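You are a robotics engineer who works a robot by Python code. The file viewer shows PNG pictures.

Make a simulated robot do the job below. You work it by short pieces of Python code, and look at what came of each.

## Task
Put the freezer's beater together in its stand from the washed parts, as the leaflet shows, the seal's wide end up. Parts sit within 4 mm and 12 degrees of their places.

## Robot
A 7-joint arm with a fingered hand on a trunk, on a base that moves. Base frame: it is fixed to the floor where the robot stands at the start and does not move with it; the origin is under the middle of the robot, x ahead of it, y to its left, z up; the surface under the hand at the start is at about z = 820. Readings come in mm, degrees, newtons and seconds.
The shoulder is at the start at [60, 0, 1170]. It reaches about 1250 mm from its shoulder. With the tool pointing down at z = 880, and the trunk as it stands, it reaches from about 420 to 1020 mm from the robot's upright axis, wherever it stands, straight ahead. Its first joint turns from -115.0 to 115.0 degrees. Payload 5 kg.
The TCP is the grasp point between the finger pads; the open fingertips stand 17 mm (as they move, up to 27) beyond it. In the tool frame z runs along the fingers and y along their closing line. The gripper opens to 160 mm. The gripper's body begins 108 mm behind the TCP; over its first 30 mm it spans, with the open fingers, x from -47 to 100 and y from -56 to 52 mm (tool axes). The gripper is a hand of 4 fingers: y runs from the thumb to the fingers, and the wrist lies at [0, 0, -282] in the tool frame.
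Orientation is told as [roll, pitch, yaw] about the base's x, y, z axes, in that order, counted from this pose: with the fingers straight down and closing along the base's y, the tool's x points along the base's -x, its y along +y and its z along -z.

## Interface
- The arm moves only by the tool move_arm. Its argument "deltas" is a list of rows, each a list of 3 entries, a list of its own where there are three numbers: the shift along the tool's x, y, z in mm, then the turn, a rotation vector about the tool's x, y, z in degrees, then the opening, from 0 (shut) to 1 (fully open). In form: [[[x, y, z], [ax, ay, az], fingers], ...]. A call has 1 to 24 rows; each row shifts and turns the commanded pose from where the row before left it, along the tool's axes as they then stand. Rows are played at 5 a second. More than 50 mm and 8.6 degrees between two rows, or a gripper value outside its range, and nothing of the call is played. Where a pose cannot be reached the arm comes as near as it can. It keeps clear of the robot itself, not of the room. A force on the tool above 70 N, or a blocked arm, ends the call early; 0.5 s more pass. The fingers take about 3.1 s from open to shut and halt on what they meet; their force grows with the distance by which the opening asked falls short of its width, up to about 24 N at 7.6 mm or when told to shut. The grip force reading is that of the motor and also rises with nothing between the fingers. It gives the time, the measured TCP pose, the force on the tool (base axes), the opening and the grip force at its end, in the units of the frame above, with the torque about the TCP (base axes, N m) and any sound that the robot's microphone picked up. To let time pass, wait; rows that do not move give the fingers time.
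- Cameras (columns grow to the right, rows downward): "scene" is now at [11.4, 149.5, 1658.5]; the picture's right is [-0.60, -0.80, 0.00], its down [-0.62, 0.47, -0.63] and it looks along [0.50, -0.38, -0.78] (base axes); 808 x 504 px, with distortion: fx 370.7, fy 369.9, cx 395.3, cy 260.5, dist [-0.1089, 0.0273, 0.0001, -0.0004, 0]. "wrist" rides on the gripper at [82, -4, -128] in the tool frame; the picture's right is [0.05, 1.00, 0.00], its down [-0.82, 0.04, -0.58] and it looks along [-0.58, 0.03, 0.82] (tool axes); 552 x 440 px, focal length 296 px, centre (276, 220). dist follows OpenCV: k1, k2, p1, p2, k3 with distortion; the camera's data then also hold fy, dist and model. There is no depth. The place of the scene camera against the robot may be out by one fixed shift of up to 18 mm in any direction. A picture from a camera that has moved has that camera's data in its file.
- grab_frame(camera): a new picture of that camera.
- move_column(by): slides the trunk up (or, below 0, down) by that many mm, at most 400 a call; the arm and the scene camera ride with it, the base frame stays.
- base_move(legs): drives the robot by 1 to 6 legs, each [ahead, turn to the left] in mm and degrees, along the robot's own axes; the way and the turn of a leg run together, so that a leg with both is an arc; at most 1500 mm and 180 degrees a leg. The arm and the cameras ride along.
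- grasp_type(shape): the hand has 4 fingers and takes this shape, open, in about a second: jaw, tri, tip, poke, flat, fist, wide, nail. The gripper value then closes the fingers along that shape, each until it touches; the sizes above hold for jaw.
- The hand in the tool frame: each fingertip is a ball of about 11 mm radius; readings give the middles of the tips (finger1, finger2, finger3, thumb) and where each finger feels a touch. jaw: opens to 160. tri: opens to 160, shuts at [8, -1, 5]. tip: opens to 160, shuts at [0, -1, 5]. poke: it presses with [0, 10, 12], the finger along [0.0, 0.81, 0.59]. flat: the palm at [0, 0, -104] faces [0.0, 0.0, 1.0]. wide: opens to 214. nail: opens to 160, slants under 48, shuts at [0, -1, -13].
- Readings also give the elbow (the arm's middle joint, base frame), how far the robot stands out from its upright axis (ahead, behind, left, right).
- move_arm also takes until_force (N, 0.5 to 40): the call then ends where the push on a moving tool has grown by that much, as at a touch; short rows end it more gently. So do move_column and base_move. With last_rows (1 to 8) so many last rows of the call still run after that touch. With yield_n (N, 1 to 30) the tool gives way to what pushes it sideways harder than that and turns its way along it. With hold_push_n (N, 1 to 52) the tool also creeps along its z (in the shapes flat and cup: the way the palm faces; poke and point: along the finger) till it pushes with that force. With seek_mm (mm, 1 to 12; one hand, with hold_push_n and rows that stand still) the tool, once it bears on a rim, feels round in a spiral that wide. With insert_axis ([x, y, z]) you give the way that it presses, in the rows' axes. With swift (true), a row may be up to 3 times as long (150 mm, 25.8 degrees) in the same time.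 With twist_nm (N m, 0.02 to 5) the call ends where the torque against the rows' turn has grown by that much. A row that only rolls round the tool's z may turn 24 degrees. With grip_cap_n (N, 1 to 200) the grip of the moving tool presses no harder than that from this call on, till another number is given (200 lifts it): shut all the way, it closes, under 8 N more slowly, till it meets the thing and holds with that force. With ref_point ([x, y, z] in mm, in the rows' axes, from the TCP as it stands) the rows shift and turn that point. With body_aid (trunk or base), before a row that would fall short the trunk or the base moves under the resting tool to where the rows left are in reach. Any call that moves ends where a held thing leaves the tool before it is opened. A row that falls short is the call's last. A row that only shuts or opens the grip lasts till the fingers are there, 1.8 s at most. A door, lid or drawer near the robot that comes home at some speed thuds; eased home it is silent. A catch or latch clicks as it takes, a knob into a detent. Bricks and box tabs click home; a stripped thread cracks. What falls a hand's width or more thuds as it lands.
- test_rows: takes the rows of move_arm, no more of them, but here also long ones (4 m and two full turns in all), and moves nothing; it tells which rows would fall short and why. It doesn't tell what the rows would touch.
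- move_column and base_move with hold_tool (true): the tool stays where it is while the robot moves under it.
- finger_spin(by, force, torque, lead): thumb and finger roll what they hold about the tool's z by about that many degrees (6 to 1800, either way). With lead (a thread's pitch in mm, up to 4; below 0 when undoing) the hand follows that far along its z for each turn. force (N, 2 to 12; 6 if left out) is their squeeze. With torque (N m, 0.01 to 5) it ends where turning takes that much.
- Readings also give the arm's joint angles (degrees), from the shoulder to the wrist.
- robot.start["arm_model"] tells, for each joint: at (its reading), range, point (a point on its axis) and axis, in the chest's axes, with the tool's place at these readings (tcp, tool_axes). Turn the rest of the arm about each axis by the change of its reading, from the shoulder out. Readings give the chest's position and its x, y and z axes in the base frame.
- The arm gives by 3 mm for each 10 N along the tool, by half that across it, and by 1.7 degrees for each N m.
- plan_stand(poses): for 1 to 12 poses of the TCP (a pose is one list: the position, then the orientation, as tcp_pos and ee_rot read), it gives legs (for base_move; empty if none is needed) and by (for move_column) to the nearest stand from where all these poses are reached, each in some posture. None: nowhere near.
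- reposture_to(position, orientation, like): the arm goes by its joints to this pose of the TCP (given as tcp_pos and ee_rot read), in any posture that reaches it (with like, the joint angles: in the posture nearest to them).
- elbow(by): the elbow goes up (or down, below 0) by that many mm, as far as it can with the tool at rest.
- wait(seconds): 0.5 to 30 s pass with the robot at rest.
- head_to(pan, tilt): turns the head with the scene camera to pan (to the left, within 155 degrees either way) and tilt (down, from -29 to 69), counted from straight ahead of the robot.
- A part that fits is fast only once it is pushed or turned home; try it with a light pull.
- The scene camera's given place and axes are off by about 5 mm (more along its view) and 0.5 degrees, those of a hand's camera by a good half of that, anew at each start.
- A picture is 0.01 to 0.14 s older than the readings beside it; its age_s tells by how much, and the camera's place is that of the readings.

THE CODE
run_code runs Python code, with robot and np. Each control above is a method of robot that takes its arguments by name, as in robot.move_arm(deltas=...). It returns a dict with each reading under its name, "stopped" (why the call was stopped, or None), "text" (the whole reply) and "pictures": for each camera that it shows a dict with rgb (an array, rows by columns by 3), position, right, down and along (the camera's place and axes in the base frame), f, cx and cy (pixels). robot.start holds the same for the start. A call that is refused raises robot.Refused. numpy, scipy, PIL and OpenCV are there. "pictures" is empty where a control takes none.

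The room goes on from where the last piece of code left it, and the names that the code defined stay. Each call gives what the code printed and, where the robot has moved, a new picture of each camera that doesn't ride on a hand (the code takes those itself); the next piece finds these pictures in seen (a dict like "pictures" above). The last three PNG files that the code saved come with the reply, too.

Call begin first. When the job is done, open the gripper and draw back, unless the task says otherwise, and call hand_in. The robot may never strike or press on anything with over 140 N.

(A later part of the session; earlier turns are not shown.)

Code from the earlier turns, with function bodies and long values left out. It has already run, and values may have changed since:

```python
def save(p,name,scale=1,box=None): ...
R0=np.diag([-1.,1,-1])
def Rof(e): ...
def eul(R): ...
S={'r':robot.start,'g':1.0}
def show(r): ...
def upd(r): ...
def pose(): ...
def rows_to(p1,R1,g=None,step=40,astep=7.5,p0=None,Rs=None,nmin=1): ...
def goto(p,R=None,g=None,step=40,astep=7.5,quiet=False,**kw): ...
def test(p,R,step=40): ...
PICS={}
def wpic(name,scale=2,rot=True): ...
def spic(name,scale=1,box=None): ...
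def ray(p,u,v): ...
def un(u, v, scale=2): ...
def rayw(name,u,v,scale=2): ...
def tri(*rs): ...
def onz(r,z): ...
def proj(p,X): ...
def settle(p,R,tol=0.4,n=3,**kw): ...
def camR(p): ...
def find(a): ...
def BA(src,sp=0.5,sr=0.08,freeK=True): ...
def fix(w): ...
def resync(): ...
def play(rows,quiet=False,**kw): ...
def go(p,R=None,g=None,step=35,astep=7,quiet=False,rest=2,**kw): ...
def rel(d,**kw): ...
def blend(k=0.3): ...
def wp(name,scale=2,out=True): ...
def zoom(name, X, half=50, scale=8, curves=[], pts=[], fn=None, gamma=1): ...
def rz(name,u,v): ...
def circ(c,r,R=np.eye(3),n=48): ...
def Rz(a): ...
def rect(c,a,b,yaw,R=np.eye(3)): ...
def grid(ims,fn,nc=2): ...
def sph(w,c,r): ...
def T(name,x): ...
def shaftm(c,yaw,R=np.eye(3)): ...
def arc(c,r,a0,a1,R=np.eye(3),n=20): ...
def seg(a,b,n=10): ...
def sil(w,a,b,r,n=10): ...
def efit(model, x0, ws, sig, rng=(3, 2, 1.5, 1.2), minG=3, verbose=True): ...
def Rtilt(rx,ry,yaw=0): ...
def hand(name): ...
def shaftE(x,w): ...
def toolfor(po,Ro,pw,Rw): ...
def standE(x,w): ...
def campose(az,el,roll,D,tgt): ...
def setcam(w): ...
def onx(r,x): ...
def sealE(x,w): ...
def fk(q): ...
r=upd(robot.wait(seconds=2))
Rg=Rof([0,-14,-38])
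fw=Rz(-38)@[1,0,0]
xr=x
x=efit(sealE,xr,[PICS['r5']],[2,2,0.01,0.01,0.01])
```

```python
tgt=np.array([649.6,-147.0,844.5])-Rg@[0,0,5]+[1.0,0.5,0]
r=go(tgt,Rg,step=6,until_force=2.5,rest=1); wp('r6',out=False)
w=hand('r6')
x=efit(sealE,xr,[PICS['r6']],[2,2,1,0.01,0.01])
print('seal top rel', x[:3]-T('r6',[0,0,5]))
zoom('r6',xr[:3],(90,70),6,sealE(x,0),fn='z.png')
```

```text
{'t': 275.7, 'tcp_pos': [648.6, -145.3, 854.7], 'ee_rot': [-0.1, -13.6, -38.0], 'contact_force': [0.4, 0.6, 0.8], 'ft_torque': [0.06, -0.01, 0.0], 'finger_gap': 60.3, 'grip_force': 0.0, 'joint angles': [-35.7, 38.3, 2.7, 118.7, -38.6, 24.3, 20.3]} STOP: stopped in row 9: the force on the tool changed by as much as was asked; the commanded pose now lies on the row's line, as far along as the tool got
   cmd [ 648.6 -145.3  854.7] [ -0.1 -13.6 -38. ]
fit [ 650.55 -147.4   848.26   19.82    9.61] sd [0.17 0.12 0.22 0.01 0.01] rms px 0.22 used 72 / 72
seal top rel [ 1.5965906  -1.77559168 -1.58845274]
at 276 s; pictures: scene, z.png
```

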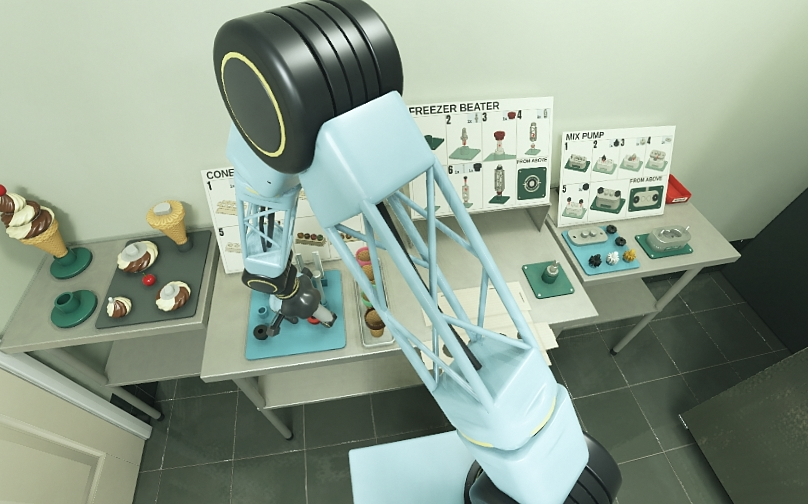

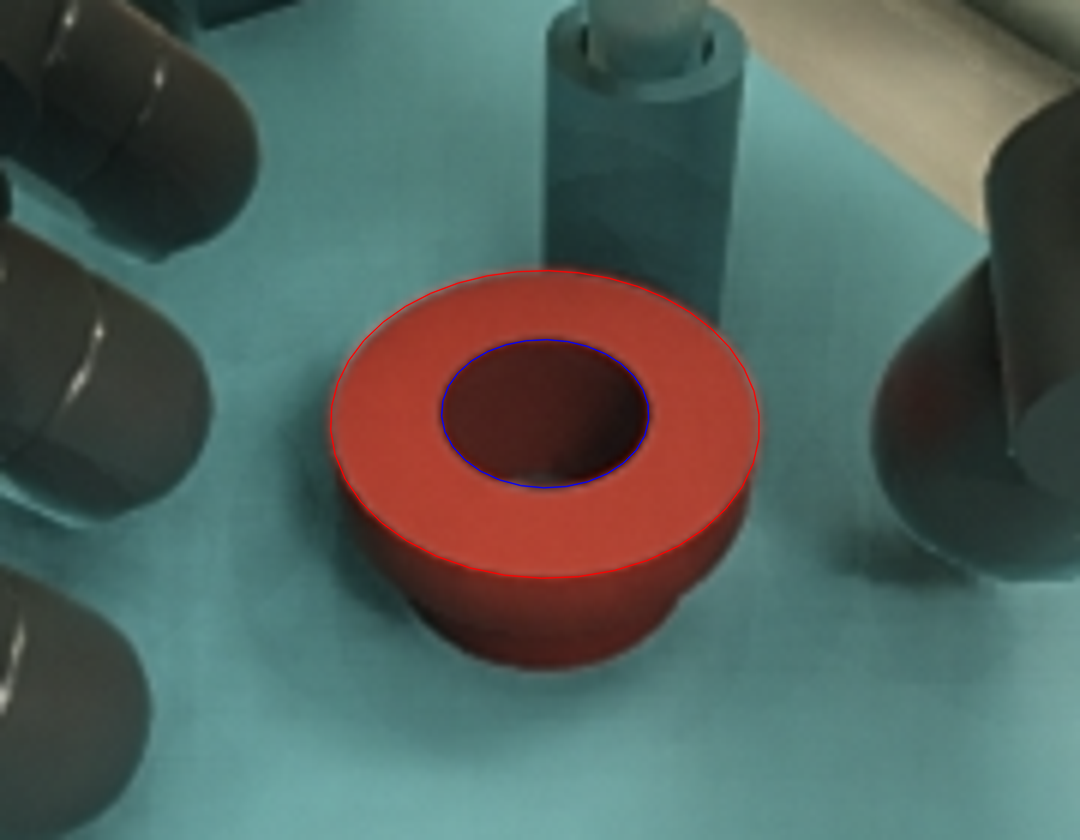

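```python
print(S['r']['text'][:900])
r=rel([0,0,-0.7],rest=3); print(r.get('touch'),r['mean force'])
save(np.ascontiguousarray(PICS['r6']['rgb'][::-1,::-1]),'r6.png',2)
```

```text
t: 275.7
tcp_pos: [648.6, -145.3, 854.7]
ee_rot: [-0.1, -13.6, -38.0]
contact_force: [0.4, 0.6, 0.8]
ft_torque: [0.06, -0.01, 0.0]
finger_gap: 60.3
grip_force: 0.0
shape: jaw
fingertips: [[29.4, 40.4, 6.4], [-0.3, 41.3, 6.2], [-30.4, 41.0, 5.2], [0.4, -42.7, 4.5]]
touch: [[36.7, 40.9, 18.0], -, -, -]
joint angles: [-35.7, 38.3, 2.7, 118.7, -38.6, 24.3, 20.3]
elbow: [427.2, -243.9, 1533.2]
joints allow a turn about the tool's z of: [240.0, -220.0]
trunk travel left (down, up): [-526.0, 464.0]
robot x, y, heading: [82.7, -443.0, -0.9]
stands out: [631.0, 310.0, 407.0, 350.0]
chest position: [84.6, -440.3, 1170.1]
chest axes: [[0.9998, -0.0213, -0.0001], [0.0213, 0.9998, -0.0002], [0.0001, 0.0002, 1.0]]
head pan, tilt: [-10.0, 50.1]
stopped in row 9: the force on the tool changed by as much as was asked; the commanded pose now lies on the row's line, as far along as the tool got
{'t': 276.5, 'tcp_pos': [648.5, -145.1, 855.2], 'ee_rot': [0.0, -13.6, -38.2], 'contact_force': [0.1, -1.4, 1.0], 'ft_torque': [0.14, 0.01, -0.03], 'finger_gap': 60.1, 'grip_force': 0.1, 'joint angles': [-35.7, 38.3, 2.8, 118.7, -38.6, 24.3, 20.3]} STOP: None
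   cmd [ 648.6 -145.3  854. ] [ -0.1 -13.6 -38. ]
[[37.3, 41.5, 19.4], None, None, None] [0.35, -0.53, 2.38]
at 277 s; pictures: scene, r6.png
```

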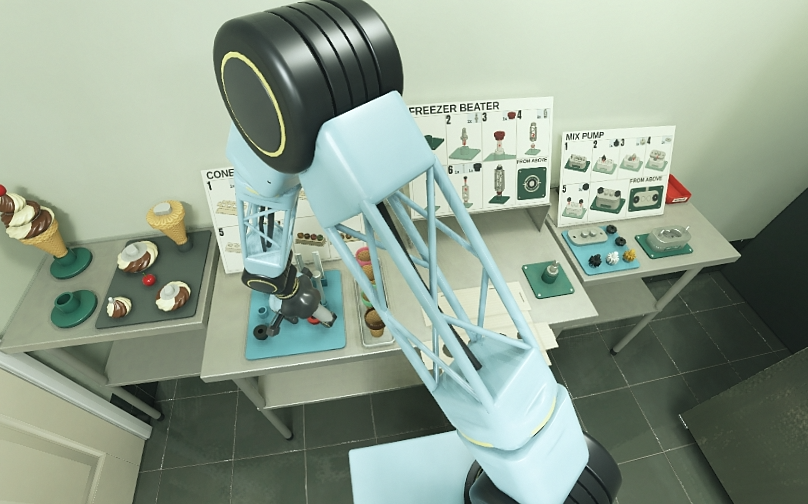

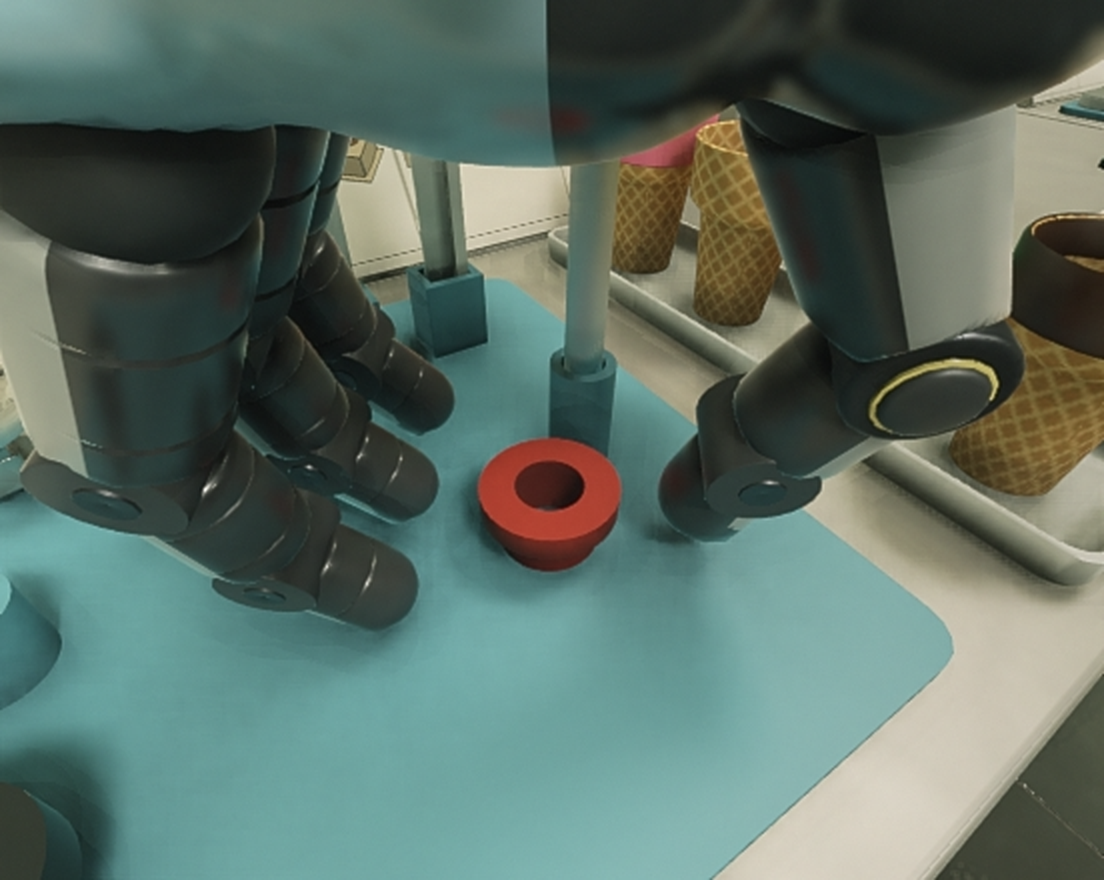

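```python
rel([1.5,-1.5,2.0],quiet=True)
r=play([[[0,0,0],[0,0,0],0.28]]*2+[[[0,0,0],[0,0,0],0.225]]*3,grip_cap_n=8); print(r['fingertips'],r.get('touch'))
wp('r7')
```

```text
{'t': 280.4, 'tcp_pos': [647.9, -144.7, 854.9], 'ee_rot': [-0.2, -13.7, -38.1], 'contact_force': [0.7, 0.9, 1.2], 'ft_torque': [0.01, -0.01, -0.03], 'finger_gap': 33.1, 'grip_force': 1.0, 'joint angles': [-35.6, 38.3, 2.8, 118.6, -38.6, 24.5, 20.1]} STOP: None
   cmd [ 650.1 -146.8  856. ] [ -0.1 -13.6 -38. ]
[[29.9, 27.3, 6.5], [0.4, 30.0, 7.0], [-30.2, 28.7, 6.0], [-0.6, -29.0, 5.1]] [None, [1.1, 21.0, 7.3], None, [0.3, -17.5, 7.9]]
at 280 s; pictures: scene, r7.png
```

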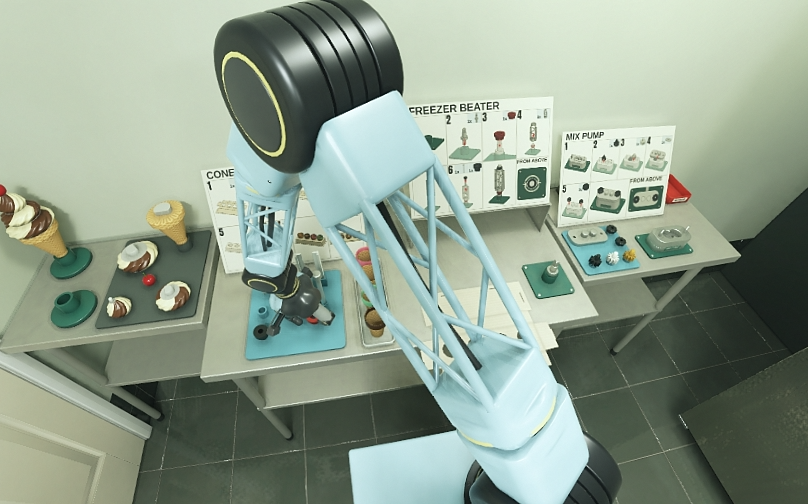

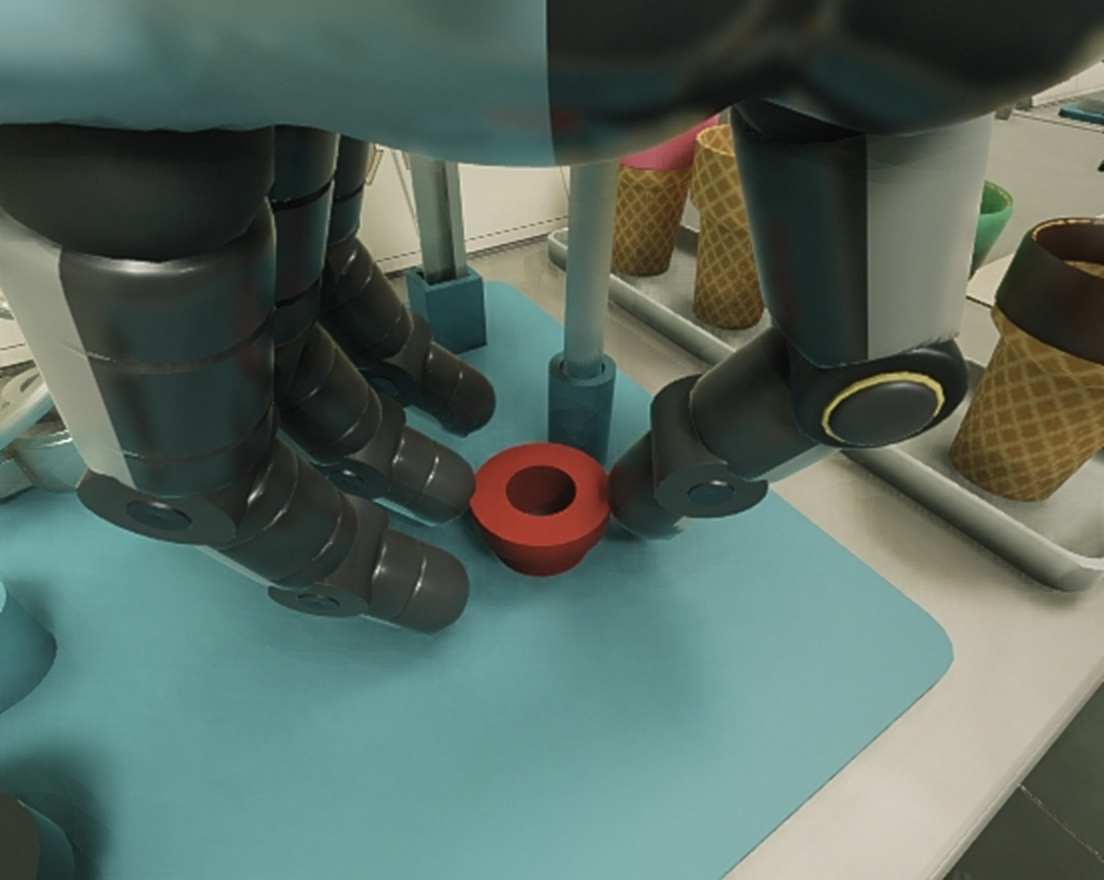

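```python
r=play([[[0,0,0],[0,0,0],0.19]]*4,grip_cap_n=6); print(r['fingertips'],r.get('touch'))
rel([0,0,2],quiet=True)
r=rel([-36,24,0],step=4); print(r['fingertips'],r.get('touch'))
wp('r8')
```

```text
{'t': 281.4, 'tcp_pos': [647.9, -144.9, 854.8], 'ee_rot': [-0.2, -13.7, -38.1], 'contact_force': [-1.0, -0.2, 1.0], 'ft_torque': [-0.02, 0.0, -0.01], 'finger_gap': 31.9, 'grip_force': 5.7, 'joint angles': [-35.6, 38.3, 2.7, 118.6, -38.6, 24.4, 20.1]} STOP: None
   cmd [ 650.1 -146.8  856. ] [ -0.1 -13.6 -38. ]
[[29.6, 24.3, 5.4], [0.4, 30.0, 7.0], [-30.3, 24.8, 5.5], [0.4, -27.2, 4.1]] [None, [0.4, 21.9, 6.3], None, [0.4, -16.6, 6.9]]
{'t': 284.9, 'tcp_pos': [613.4, -123.0, 857.0], 'ee_rot': [-0.2, -13.7, -38.1], 'contact_force': [-0.2, 0.0, -0.6], 'ft_torque': [0.01, 0.0, -0.01], 'finger_gap': 32.1, 'grip_force': 4.2, 'joint angles': [-40.2, 37.2, 2.2, 120.6, -38.3, 24.4, 24.2]} STOP: None
   cmd [ 614.1 -122.8  858. ] [ -0.1 -13.6 -38. ]
[[29.6, 24.3, 5.4], [-0.5, 29.7, 6.7], [-30.3, 24.8, 5.5], [0.4, -27.2, 4.1]] [None, [0.9, 22.6, 8.8], None, [0.0, -16.8, 6.8]]
at 285 s; pictures: scene, r8.png
```

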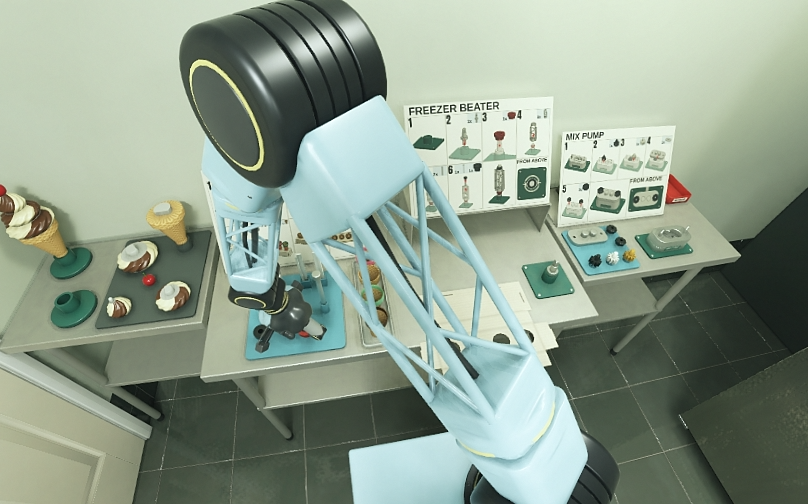

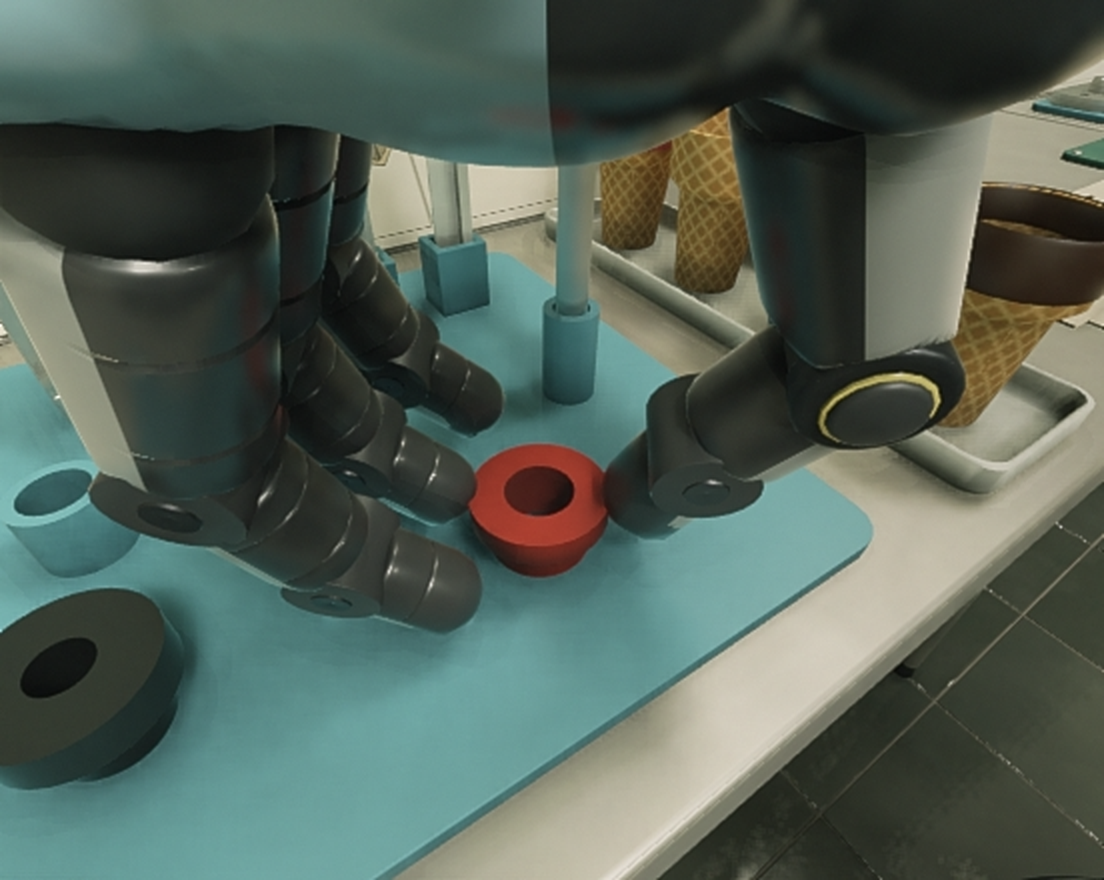

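```python
rel([0,0,-2],quiet=True)
play([[[0,0,0],[0,0,0],0.36]]*3,quiet=True)
rel([0,0,12],quiet=True);blend(0.5)
go([614.5,-124,866],[0,0,-20],astep=3,quiet=True);blend(0.5); wp('r9',out=False)
x=efit(sealE,[614.5,-124,848.3,19.82,9.6],[PICS['r9']],[3,3,0.3,0.01,0.01],rng=(6,4,2,1.2))
d=x[:3]-T('r9',[0,0,5]);print(d)
zoom('r9',x[:3],(90,70),6,sealE(x,0),fn='z.png')
```

```text
fit [ 615.47 -123.44  847.86   19.81    9.61] sd [0.14 0.06 0.28 0.01 0.02] rms px 0.28 used 71 / 72
[  1.79901614   1.77507493 -13.14601238]
at 291 s; pictures: scene, z.png
```

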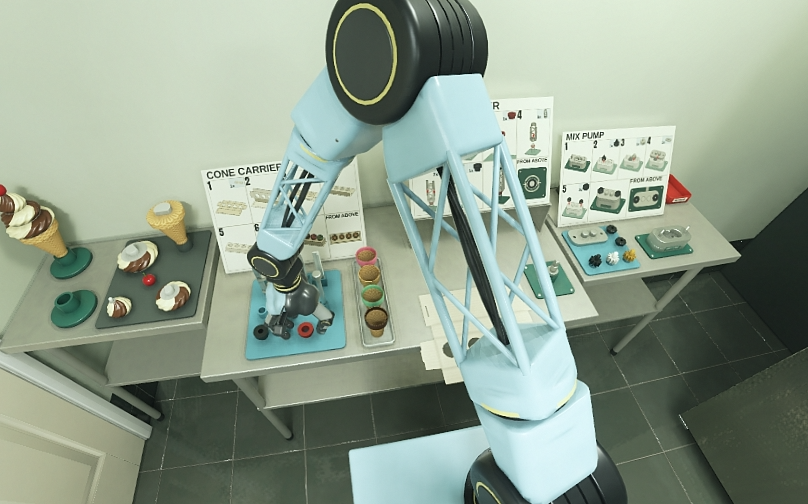

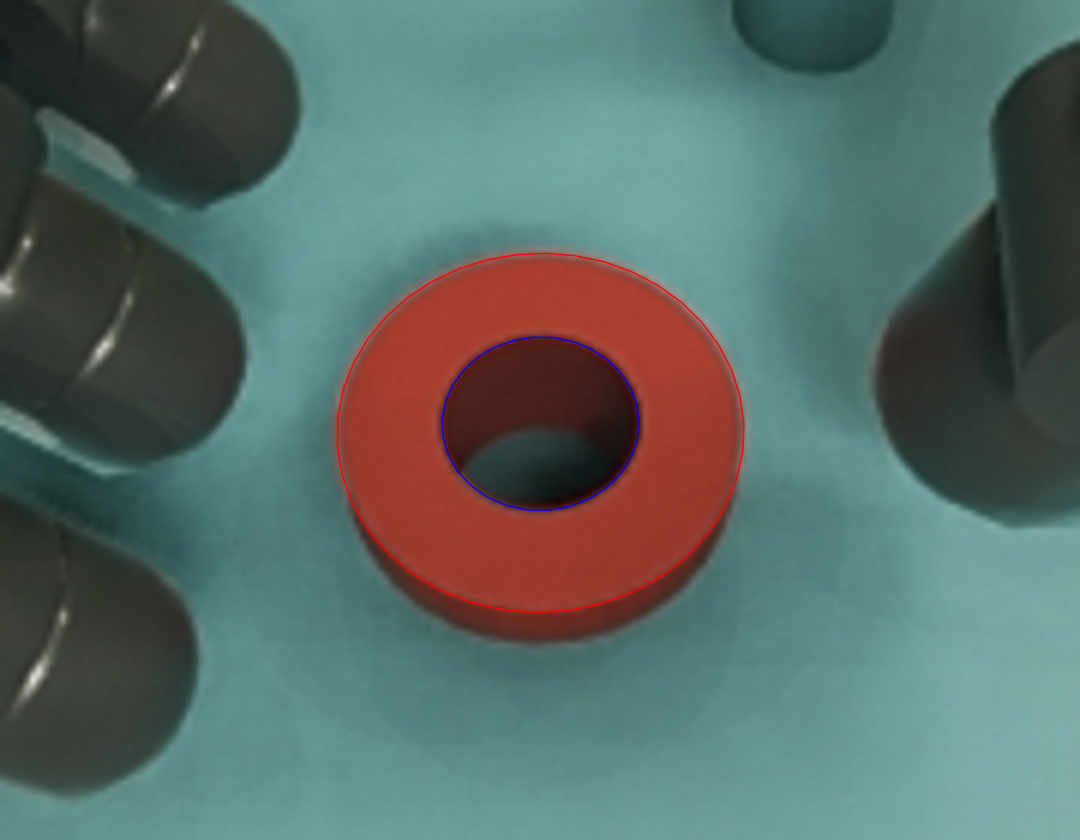

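```python
r=rel(d+[0,0,-4],step=5,until_force=2.5,rest=1)
r=play([[[0,0,0],[0,0,0],0.28]]*2+[[[0,0,0],[0,0,0],0.17]]*4,grip_cap_n=14); print(r['fingertips'],r.get('touch'))
rel([0,0,30],step=8); wp('r10',out=False)
w=hand('r10')
def sealH(x,w):
    R=Rtilt(x[3],x[4]);c=x[:3]
    return [arc(c,19.82,-60,60,R),arc(c,19.82,120,240,R),circ(c,9.6,R,30),arc(c-R[:,2]*x[5],9.6,-35,35,R,10),arc(c-R[:,2]*x[6],19.82,130,230,R)]
xs=efit(sealH,[0,0,-1,0,0,20,8],[w],[2,2,1,3,3,0.3,0.3],rng=(4,3,2,1.2))
zoom('r10H',[0,0,-5],(70,60),7,sealH(xs,w),fn='z.png')
```

```text
{'t': 291.8, 'tcp_pos': [616.2, -124.2, 849.8], 'ee_rot': [-0.3, 0.0, -20.2], 'contact_force': [0.1, -0.8, -0.2], 'ft_torque': [-0.02, 0.05, 0.0], 'finger_gap': 56.4, 'grip_force': 0.0, 'joint angles': [-17.5, 40.6, 21.6, 117.8, -31.6, 27.5, -8.1]} STOP: None
   cmd [ 615.9 -122.6  849.1] [ -0.2   0.  -20.1]
{'t': 294.0, 'tcp_pos': [615.6, -122.6, 849.2], 'ee_rot': [-0.3, 0.0, -20.2], 'contact_force': [-0.3, -1.7, 1.0], 'ft_torque': [0.03, -0.02, 0.03], 'finger_gap': 31.6, 'grip_force': 13.8, 'joint angles': [-17.5, 40.5, 21.6, 117.8, -31.6, 27.4, -8.1]} STOP: None
   cmd [ 615.9 -122.6  849.1] [ -0.2   0.  -20.1]
[[29.3, 20.1, 5.2], [-0.4, 31.3, 6.8], [-29.8, 20.7, 4.6], [-0.4, -26.2, 2.4]] [None, [-0.3, 23.1, 7.3], None, [1.1, -15.8, 3.9]]
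{'t': 295.4, 'tcp_pos': [615.5, -121.8, 879.2], 'ee_rot': [-0.3, 0.0, -20.2], 'contact_force': [0.6, 0.3, -0.6], 'ft_torque': [0.03, 0.02, 0.02], 'finger_gap': 30.5, 'grip_force': 10.8, 'joint angles': [-15.9, 37.7, 23.8, 118.0, -29.6, 30.2, -9.7]} STOP: None
   cmd [ 615.9 -122.6  879.1] [ -0.2   0.  -20.1]
fit [ 0.1   3.94 -1.74 -3.23 -0.93 19.53  7.64] sd [0.24 0.06 0.42 0.36 0.46 0.34 0.21] rms px 0.32 used 100 / 101
at 295 s; pictures: scene, z.png
```

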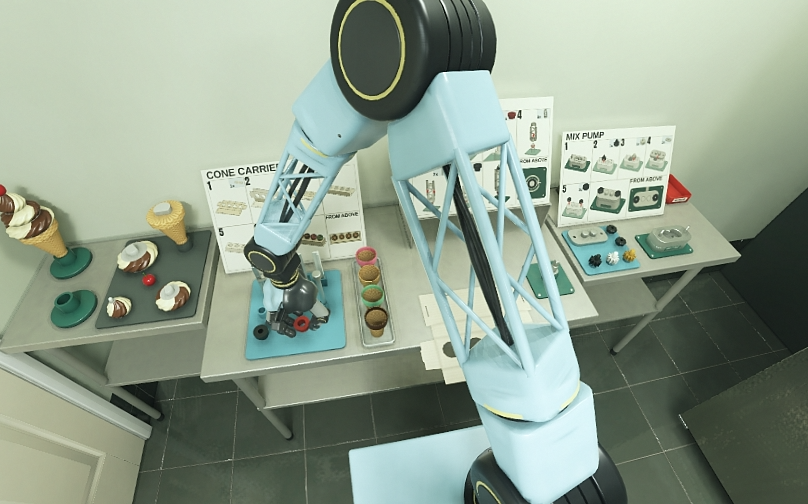

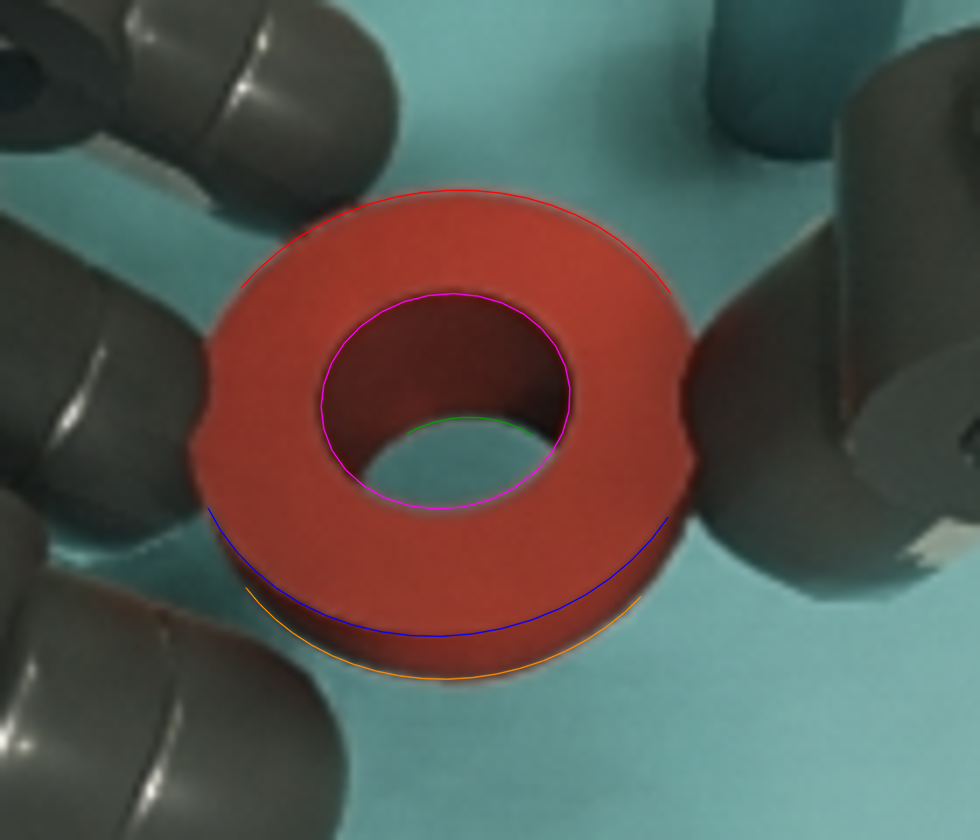

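```python
def standC(x,w):
    c=np.array(x[:3]);d=w['position']-c;a=np.degrees(np.arctan2(d[1],d[0]))
    return [arc(c,x[3],a-95,a+95,n=40)]+sil(w,c-[0,0,3],c-[0,0,20],x[3])
xk=efit(standC,[658.8,-812.3,853,20],[PICS[n] for n in('t1','t2','t3','t4','t5','t6','t7','t8')],[2,2,2,1])
go([612,-140,1060],step=25,quiet=True)
go([640,-780,1060],[0,0,-20],step=30,quiet=True);blend()
go([655,-816,945],[0,0,-20],step=20);blend(0.5); wp('r11',out=False);w=hand('r11')
xs=efit(sealH,xs,[w],[2,2,1,3,3,0.1,0.1],rng=(4,3,2,1.2))
zoom('r11H',[0,0,-25],(70,70),7,sealH(xs,w),fn='z.png')
```

```text
code25:8: RuntimeWarning: invalid value encountered in sqrt
  d=w['position']-a;d-=ax*(d@ax);D=np.linalg.norm(d);d/=D;s=np.cross(ax,d);c=r/D;q=np.sqrt(1-c*c)
Traceback (most recent call last):
  File "code49", line 5, in <module>
    xk=efit(standC,[658.8,-812.3,853,20],[PICS[n] for n in('t1','t2','t3','t4','t5','t6','t7','t8')],[2,2,2,1])
  File "code25", line 27, in efit
    s=least_squares(res,x,loss='soft_l1',x_scale=np.minimum(sig,1));x=s.x
ValueError: Residuals are not finite in the initial point.
at 295 s; pictures: none, as the robot has not moved
```

```python
xk=efit(standC,[658.8,-812.3,853,20],[PICS[n] for n in('t1','t3','t4','t5','t6','t7','t8')],[2,2,2,1])
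go([612,-140,1060],step=25,quiet=True)
go([640,-780,1060],[0,0,-20],step=30,quiet=True);blend()
go([655,-816,945],[0,0,-20],step=20);blend(0.5); wp('r11',out=False);w=hand('r11')
xs=efit(sealH,xs,[w],[2,2,1,3,3,0.1,0.1],rng=(4,3,2,1.2))
zoom('r11H',[0,0,-25],(70,70),7,sealH(xs,w),fn='z.png')
```

```text
fit [ 658.14 -812.08  853.32   19.85] sd [0.06 0.04 0.08 0.03] rms px 0.38 used 329 / 420
{'t': 304.6, 'tcp_pos': [654.1, -817.3, 942.3], 'ee_rot': [0.4, 0.1, -20.1], 'contact_force': [0.4, -0.3, -0.7], 'ft_torque': [0.02, -0.02, -0.01], 'finger_gap': 29.6, 'grip_force': 8.3, 'joint angles': [48.8, 35.2, 17.3, 107.8, -15.2, 39.5, -93.7]} STOP: None
   cmd [ 655. -816.  945.] [  0.   0. -20.]
fit [ 0.47  2.17 -2.4  -0.56 -0.91 19.49  7.62] sd [0.15 0.05 0.29 0.37 0.26 0.11 0.09] rms px 0.29 used 94 / 101
at 305 s; pictures: scene, z.png
```

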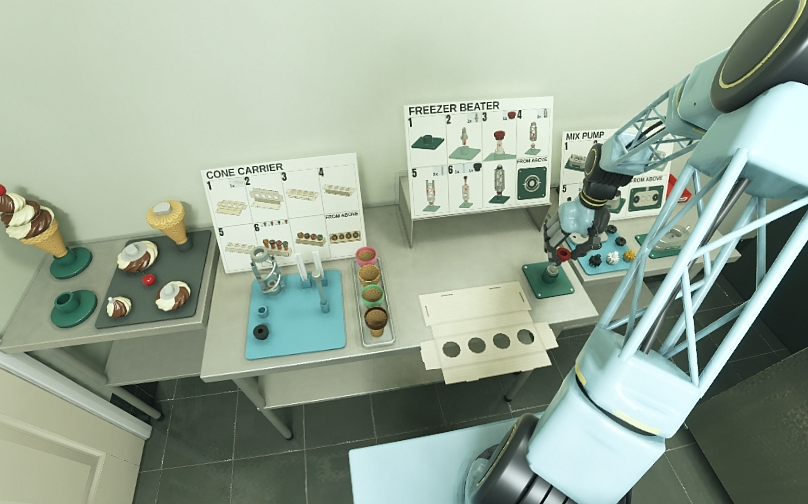

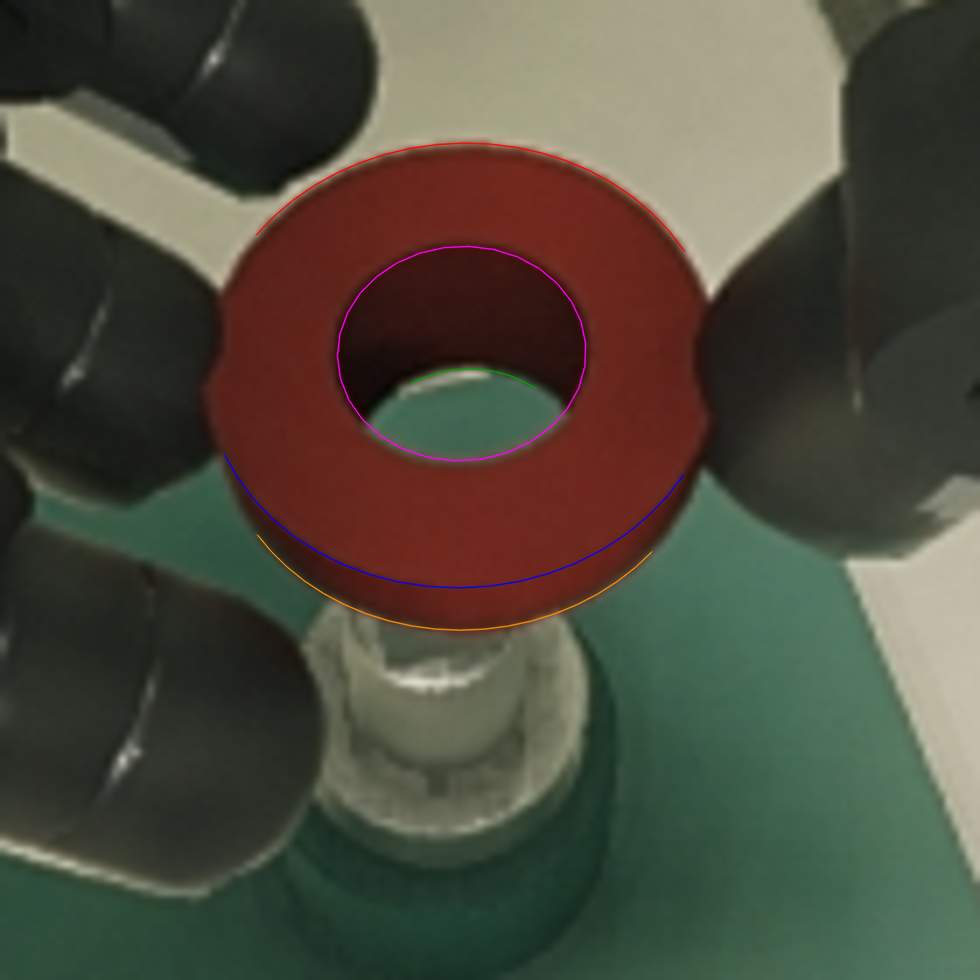

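```python
SK=np.array([658.3,-812.1,853.4])
def collarE(x,w):
    c=np.array([x[0],x[1],865.6]);d=w['position']-c;a=np.degrees(np.arctan2(d[1],d[0]))
    return [arc(c,15.85,a+60,a+110,n=10),arc(c-[0,0,10],15.85,a-30,a+60,n=16),arc(c-[0,0,12.2],19.85,a-20,a+90,n=16),arc(c,9.1,a-60,a+60,n=12)]
def H2W(name,x): p,R=PICS[name]['T'];return p+R@R0.T@np.array(x,float)
xk=efit(collarE,SK[:2],[PICS['r11']],[2,2])
sc=H2W('r11',xs[:3]-Rtilt(xs[3],xs[4])[:,2]*15);print(sc,xk)
rel([xk[0]-sc[0],xk[1]-sc[1],-11],step=5); wp('r12',out=False)
xk=efit(collarE,SK[:2],[PICS['r12']],[2,2]);w=hand('r12');xs=efit(sealH,xs,[w],[2,2,1,3,3,0.1,0.1])
sc=H2W('r12',xs[:3]-Rtilt(xs[3],xs[4])[:,2]*15);print(sc,xk)
zoom('r12',SK+[0,0,40],(70,70),7,collarE(xk,PICS['r12']),fn='z.png')
```

```text
fit [ 658.91 -812.83] sd [0.08 0.08] rms px 0.35 used 38 / 54
[ 655.24793444 -816.00779565  924.89456967] [ 658.90738101 -812.8316236 ]
{'t': 305.6, 'tcp_pos': [658.7, -814.2, 934.0], 'ee_rot': [0.4, 0.1, -20.1], 'contact_force': [0.8, 0.5, 0.0], 'ft_torque': [-0.03, 0.0, 0.02], 'finger_gap': 29.6, 'grip_force': 8.2, 'joint angles': [48.1, 36.1, 17.0, 107.5, -15.5, 38.8, -93.0]} STOP: None
   cmd [ 658.2 -813.5  932.6] [  0.2   0.  -20.1]
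fit [ 659.9  -813.02] sd [0.09 0.08] rms px 0.44 used 50 / 54
fit [ 0.48  2.16 -2.44 -0.55 -1.   19.44  7.62] sd [0.15 0.05 0.28 0.35 0.26 0.11 0.09] rms px 0.29 used 97 / 101
[ 660.36676662 -812.90675867  916.27762929] [ 659.90404031 -813.01672457]
at 306 s; pictures: scene, z.png
```

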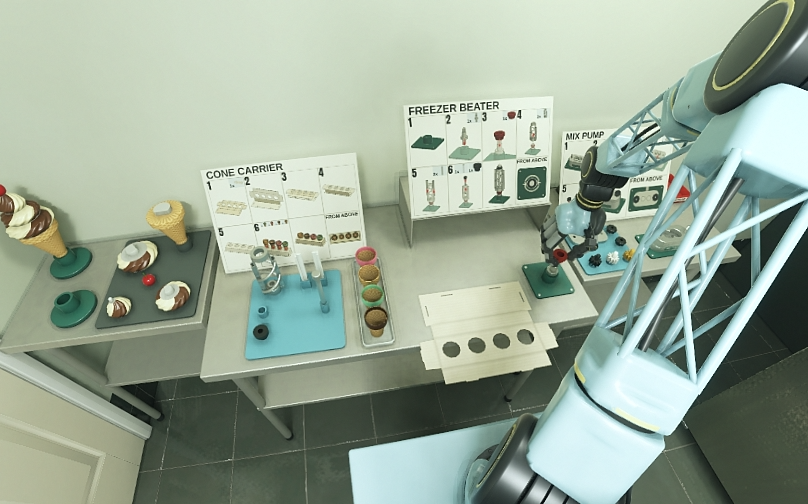

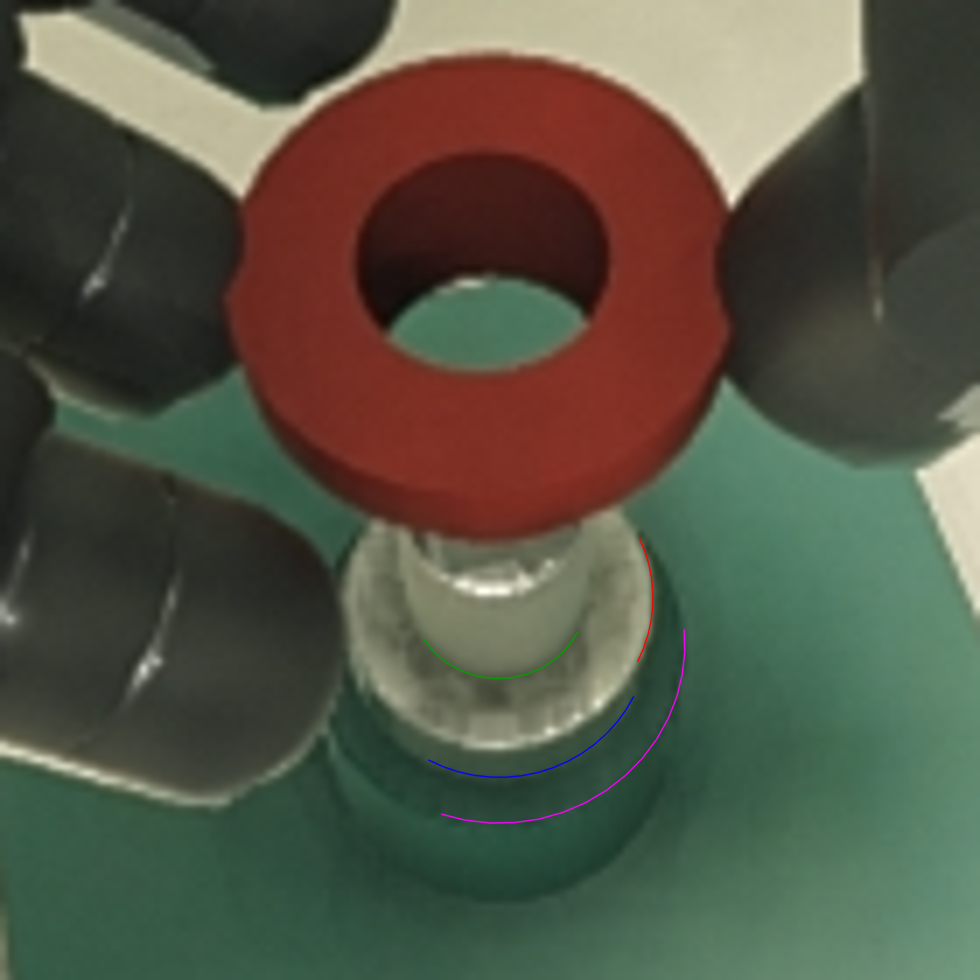

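```python
rel([-0.4,0,0],quiet=True,rest=1)
r=rel([0,0,-47],step=2.2,until_force=3,rest=0); print(r.get('touch'))
wp('r13',out=False); zoom('r13',SK+[0,0,35],(70,70),7,fn='z.png')
```

```text
{'t': 311.3, 'tcp_pos': [658.0, -814.2, 887.2], 'ee_rot': [0.4, 0.1, -20.2], 'contact_force': [0.2, 1.2, 0.7], 'ft_torque': [0.04, 0.01, 0.01], 'finger_gap': 29.6, 'grip_force': 7.9, 'joint angles': [46.9, 40.0, 15.5, 107.9, -17.0, 34.5, -91.7]} STOP: stopped in row 22: the force on the tool changed by as much as was asked; the commanded pose now lies on the row's line, as far along as the tool got
   cmd [ 658.  -814.2  887.2] [  0.4   0.1 -20.2]
[None, [-1.3, 20.3, 7.2], None, [0.6, -17.8, 3.4]]
at 311 s; pictures: scene, z.png
```

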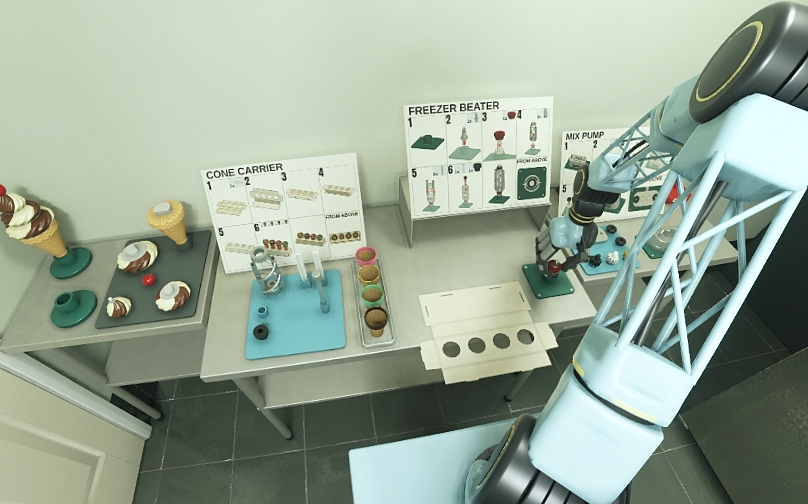

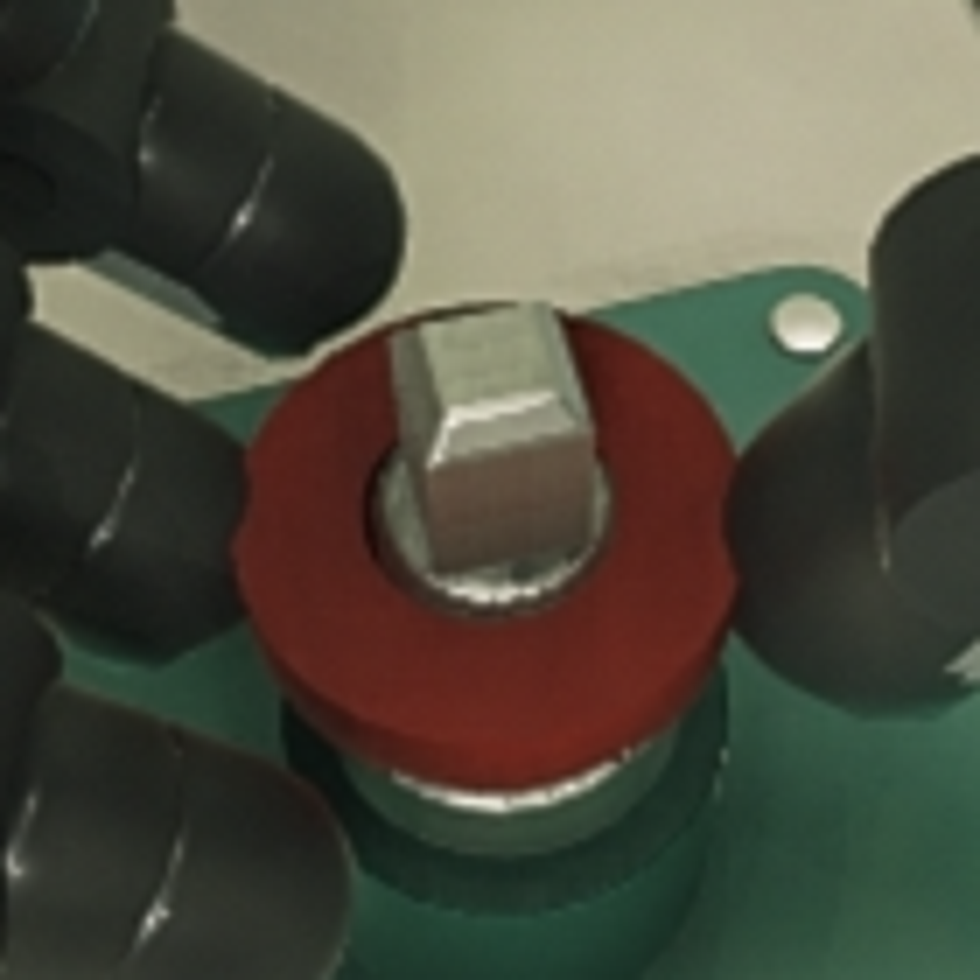

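```python
play([[[0,0,0],[0,0,0],0.42]]*3,quiet=True)
rel([0,0,45],step=15,quiet=True);blend(0.3);wp('t9',out=False)
go([655,-812,935],[0,0,0],quiet=True);blend(0.3);wp('t10',out=False)
def topE(x,w):
    c=np.array(x[:3]);R=Rz(x[3]);L=lambda v:c+R@np.array(v,float)
    return [seg(L([4,3,0]),L([4,-3,0])),seg(L([-6,5,-2]),L([-6,-5,-2])),seg(L([-6,5,-18]),L([-6,-5,-18])),seg(L([-4,-6,-2]),L([4,-6,-2])),seg(L([-4,6,-2]),L([4,6,-2])),circ([x[4],x[5],x[6]],19.82)]
xt_=efit(topE,[658.3,-812.1,905,-1.8,658.3,-812.1,885.5],[PICS['t9'],PICS['t10']],[1,1,1,4,1,1,1])
grid([zoom(n,SK+[0,0,40],(45,45),8,topE(xt_,0)) for n in('t9','t10')],'z0.png')
go([640,-780,1080],[0,0,0],g=0.6,quiet=True)
go([700,-60,1080],[0,0,0],quiet=True);blend()
go([745,-41,1030],[0,0,0],quiet=True,step=20);blend(); wp('k1',out=False)
go([775,-41,1030],[0,20,0],quiet=True,step=20,astep=5);blend(); wp('k2',out=False)
go([745,-20,1030],[0,0,-45],quiet=True,step=20);blend(); wp('k3',out=False)
go([745,-60,1030],[0,0,45],quiet=True,step=20);blend(); wp('k4',out=False)
go([730,-45,1000],[0,-25,0],quiet=True,step=20);blend(); wp('k5',out=False)
go([720,-45,1050],[0,0,0],quiet=True,step=20);blend()
grid([zoom(n,[768.6,-40.7,935],(65,110),5) for n in('k1','k2','k5')],'z.png',3)
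grid([zoom(n,[768.6,-40.7,935],(65,110),5) for n in('k3','k4')],'z2.png',2)
```

```text
fit [ 658.85 -812.14  905.48   -2.21  659.05 -811.76  885.14] sd [0.16 0.04 0.32 0.58 0.14 0.05 0.25] rms px 0.35 used 165 / 198
at 334 s; pictures: scene, z0.png, z.png, z2.png
```

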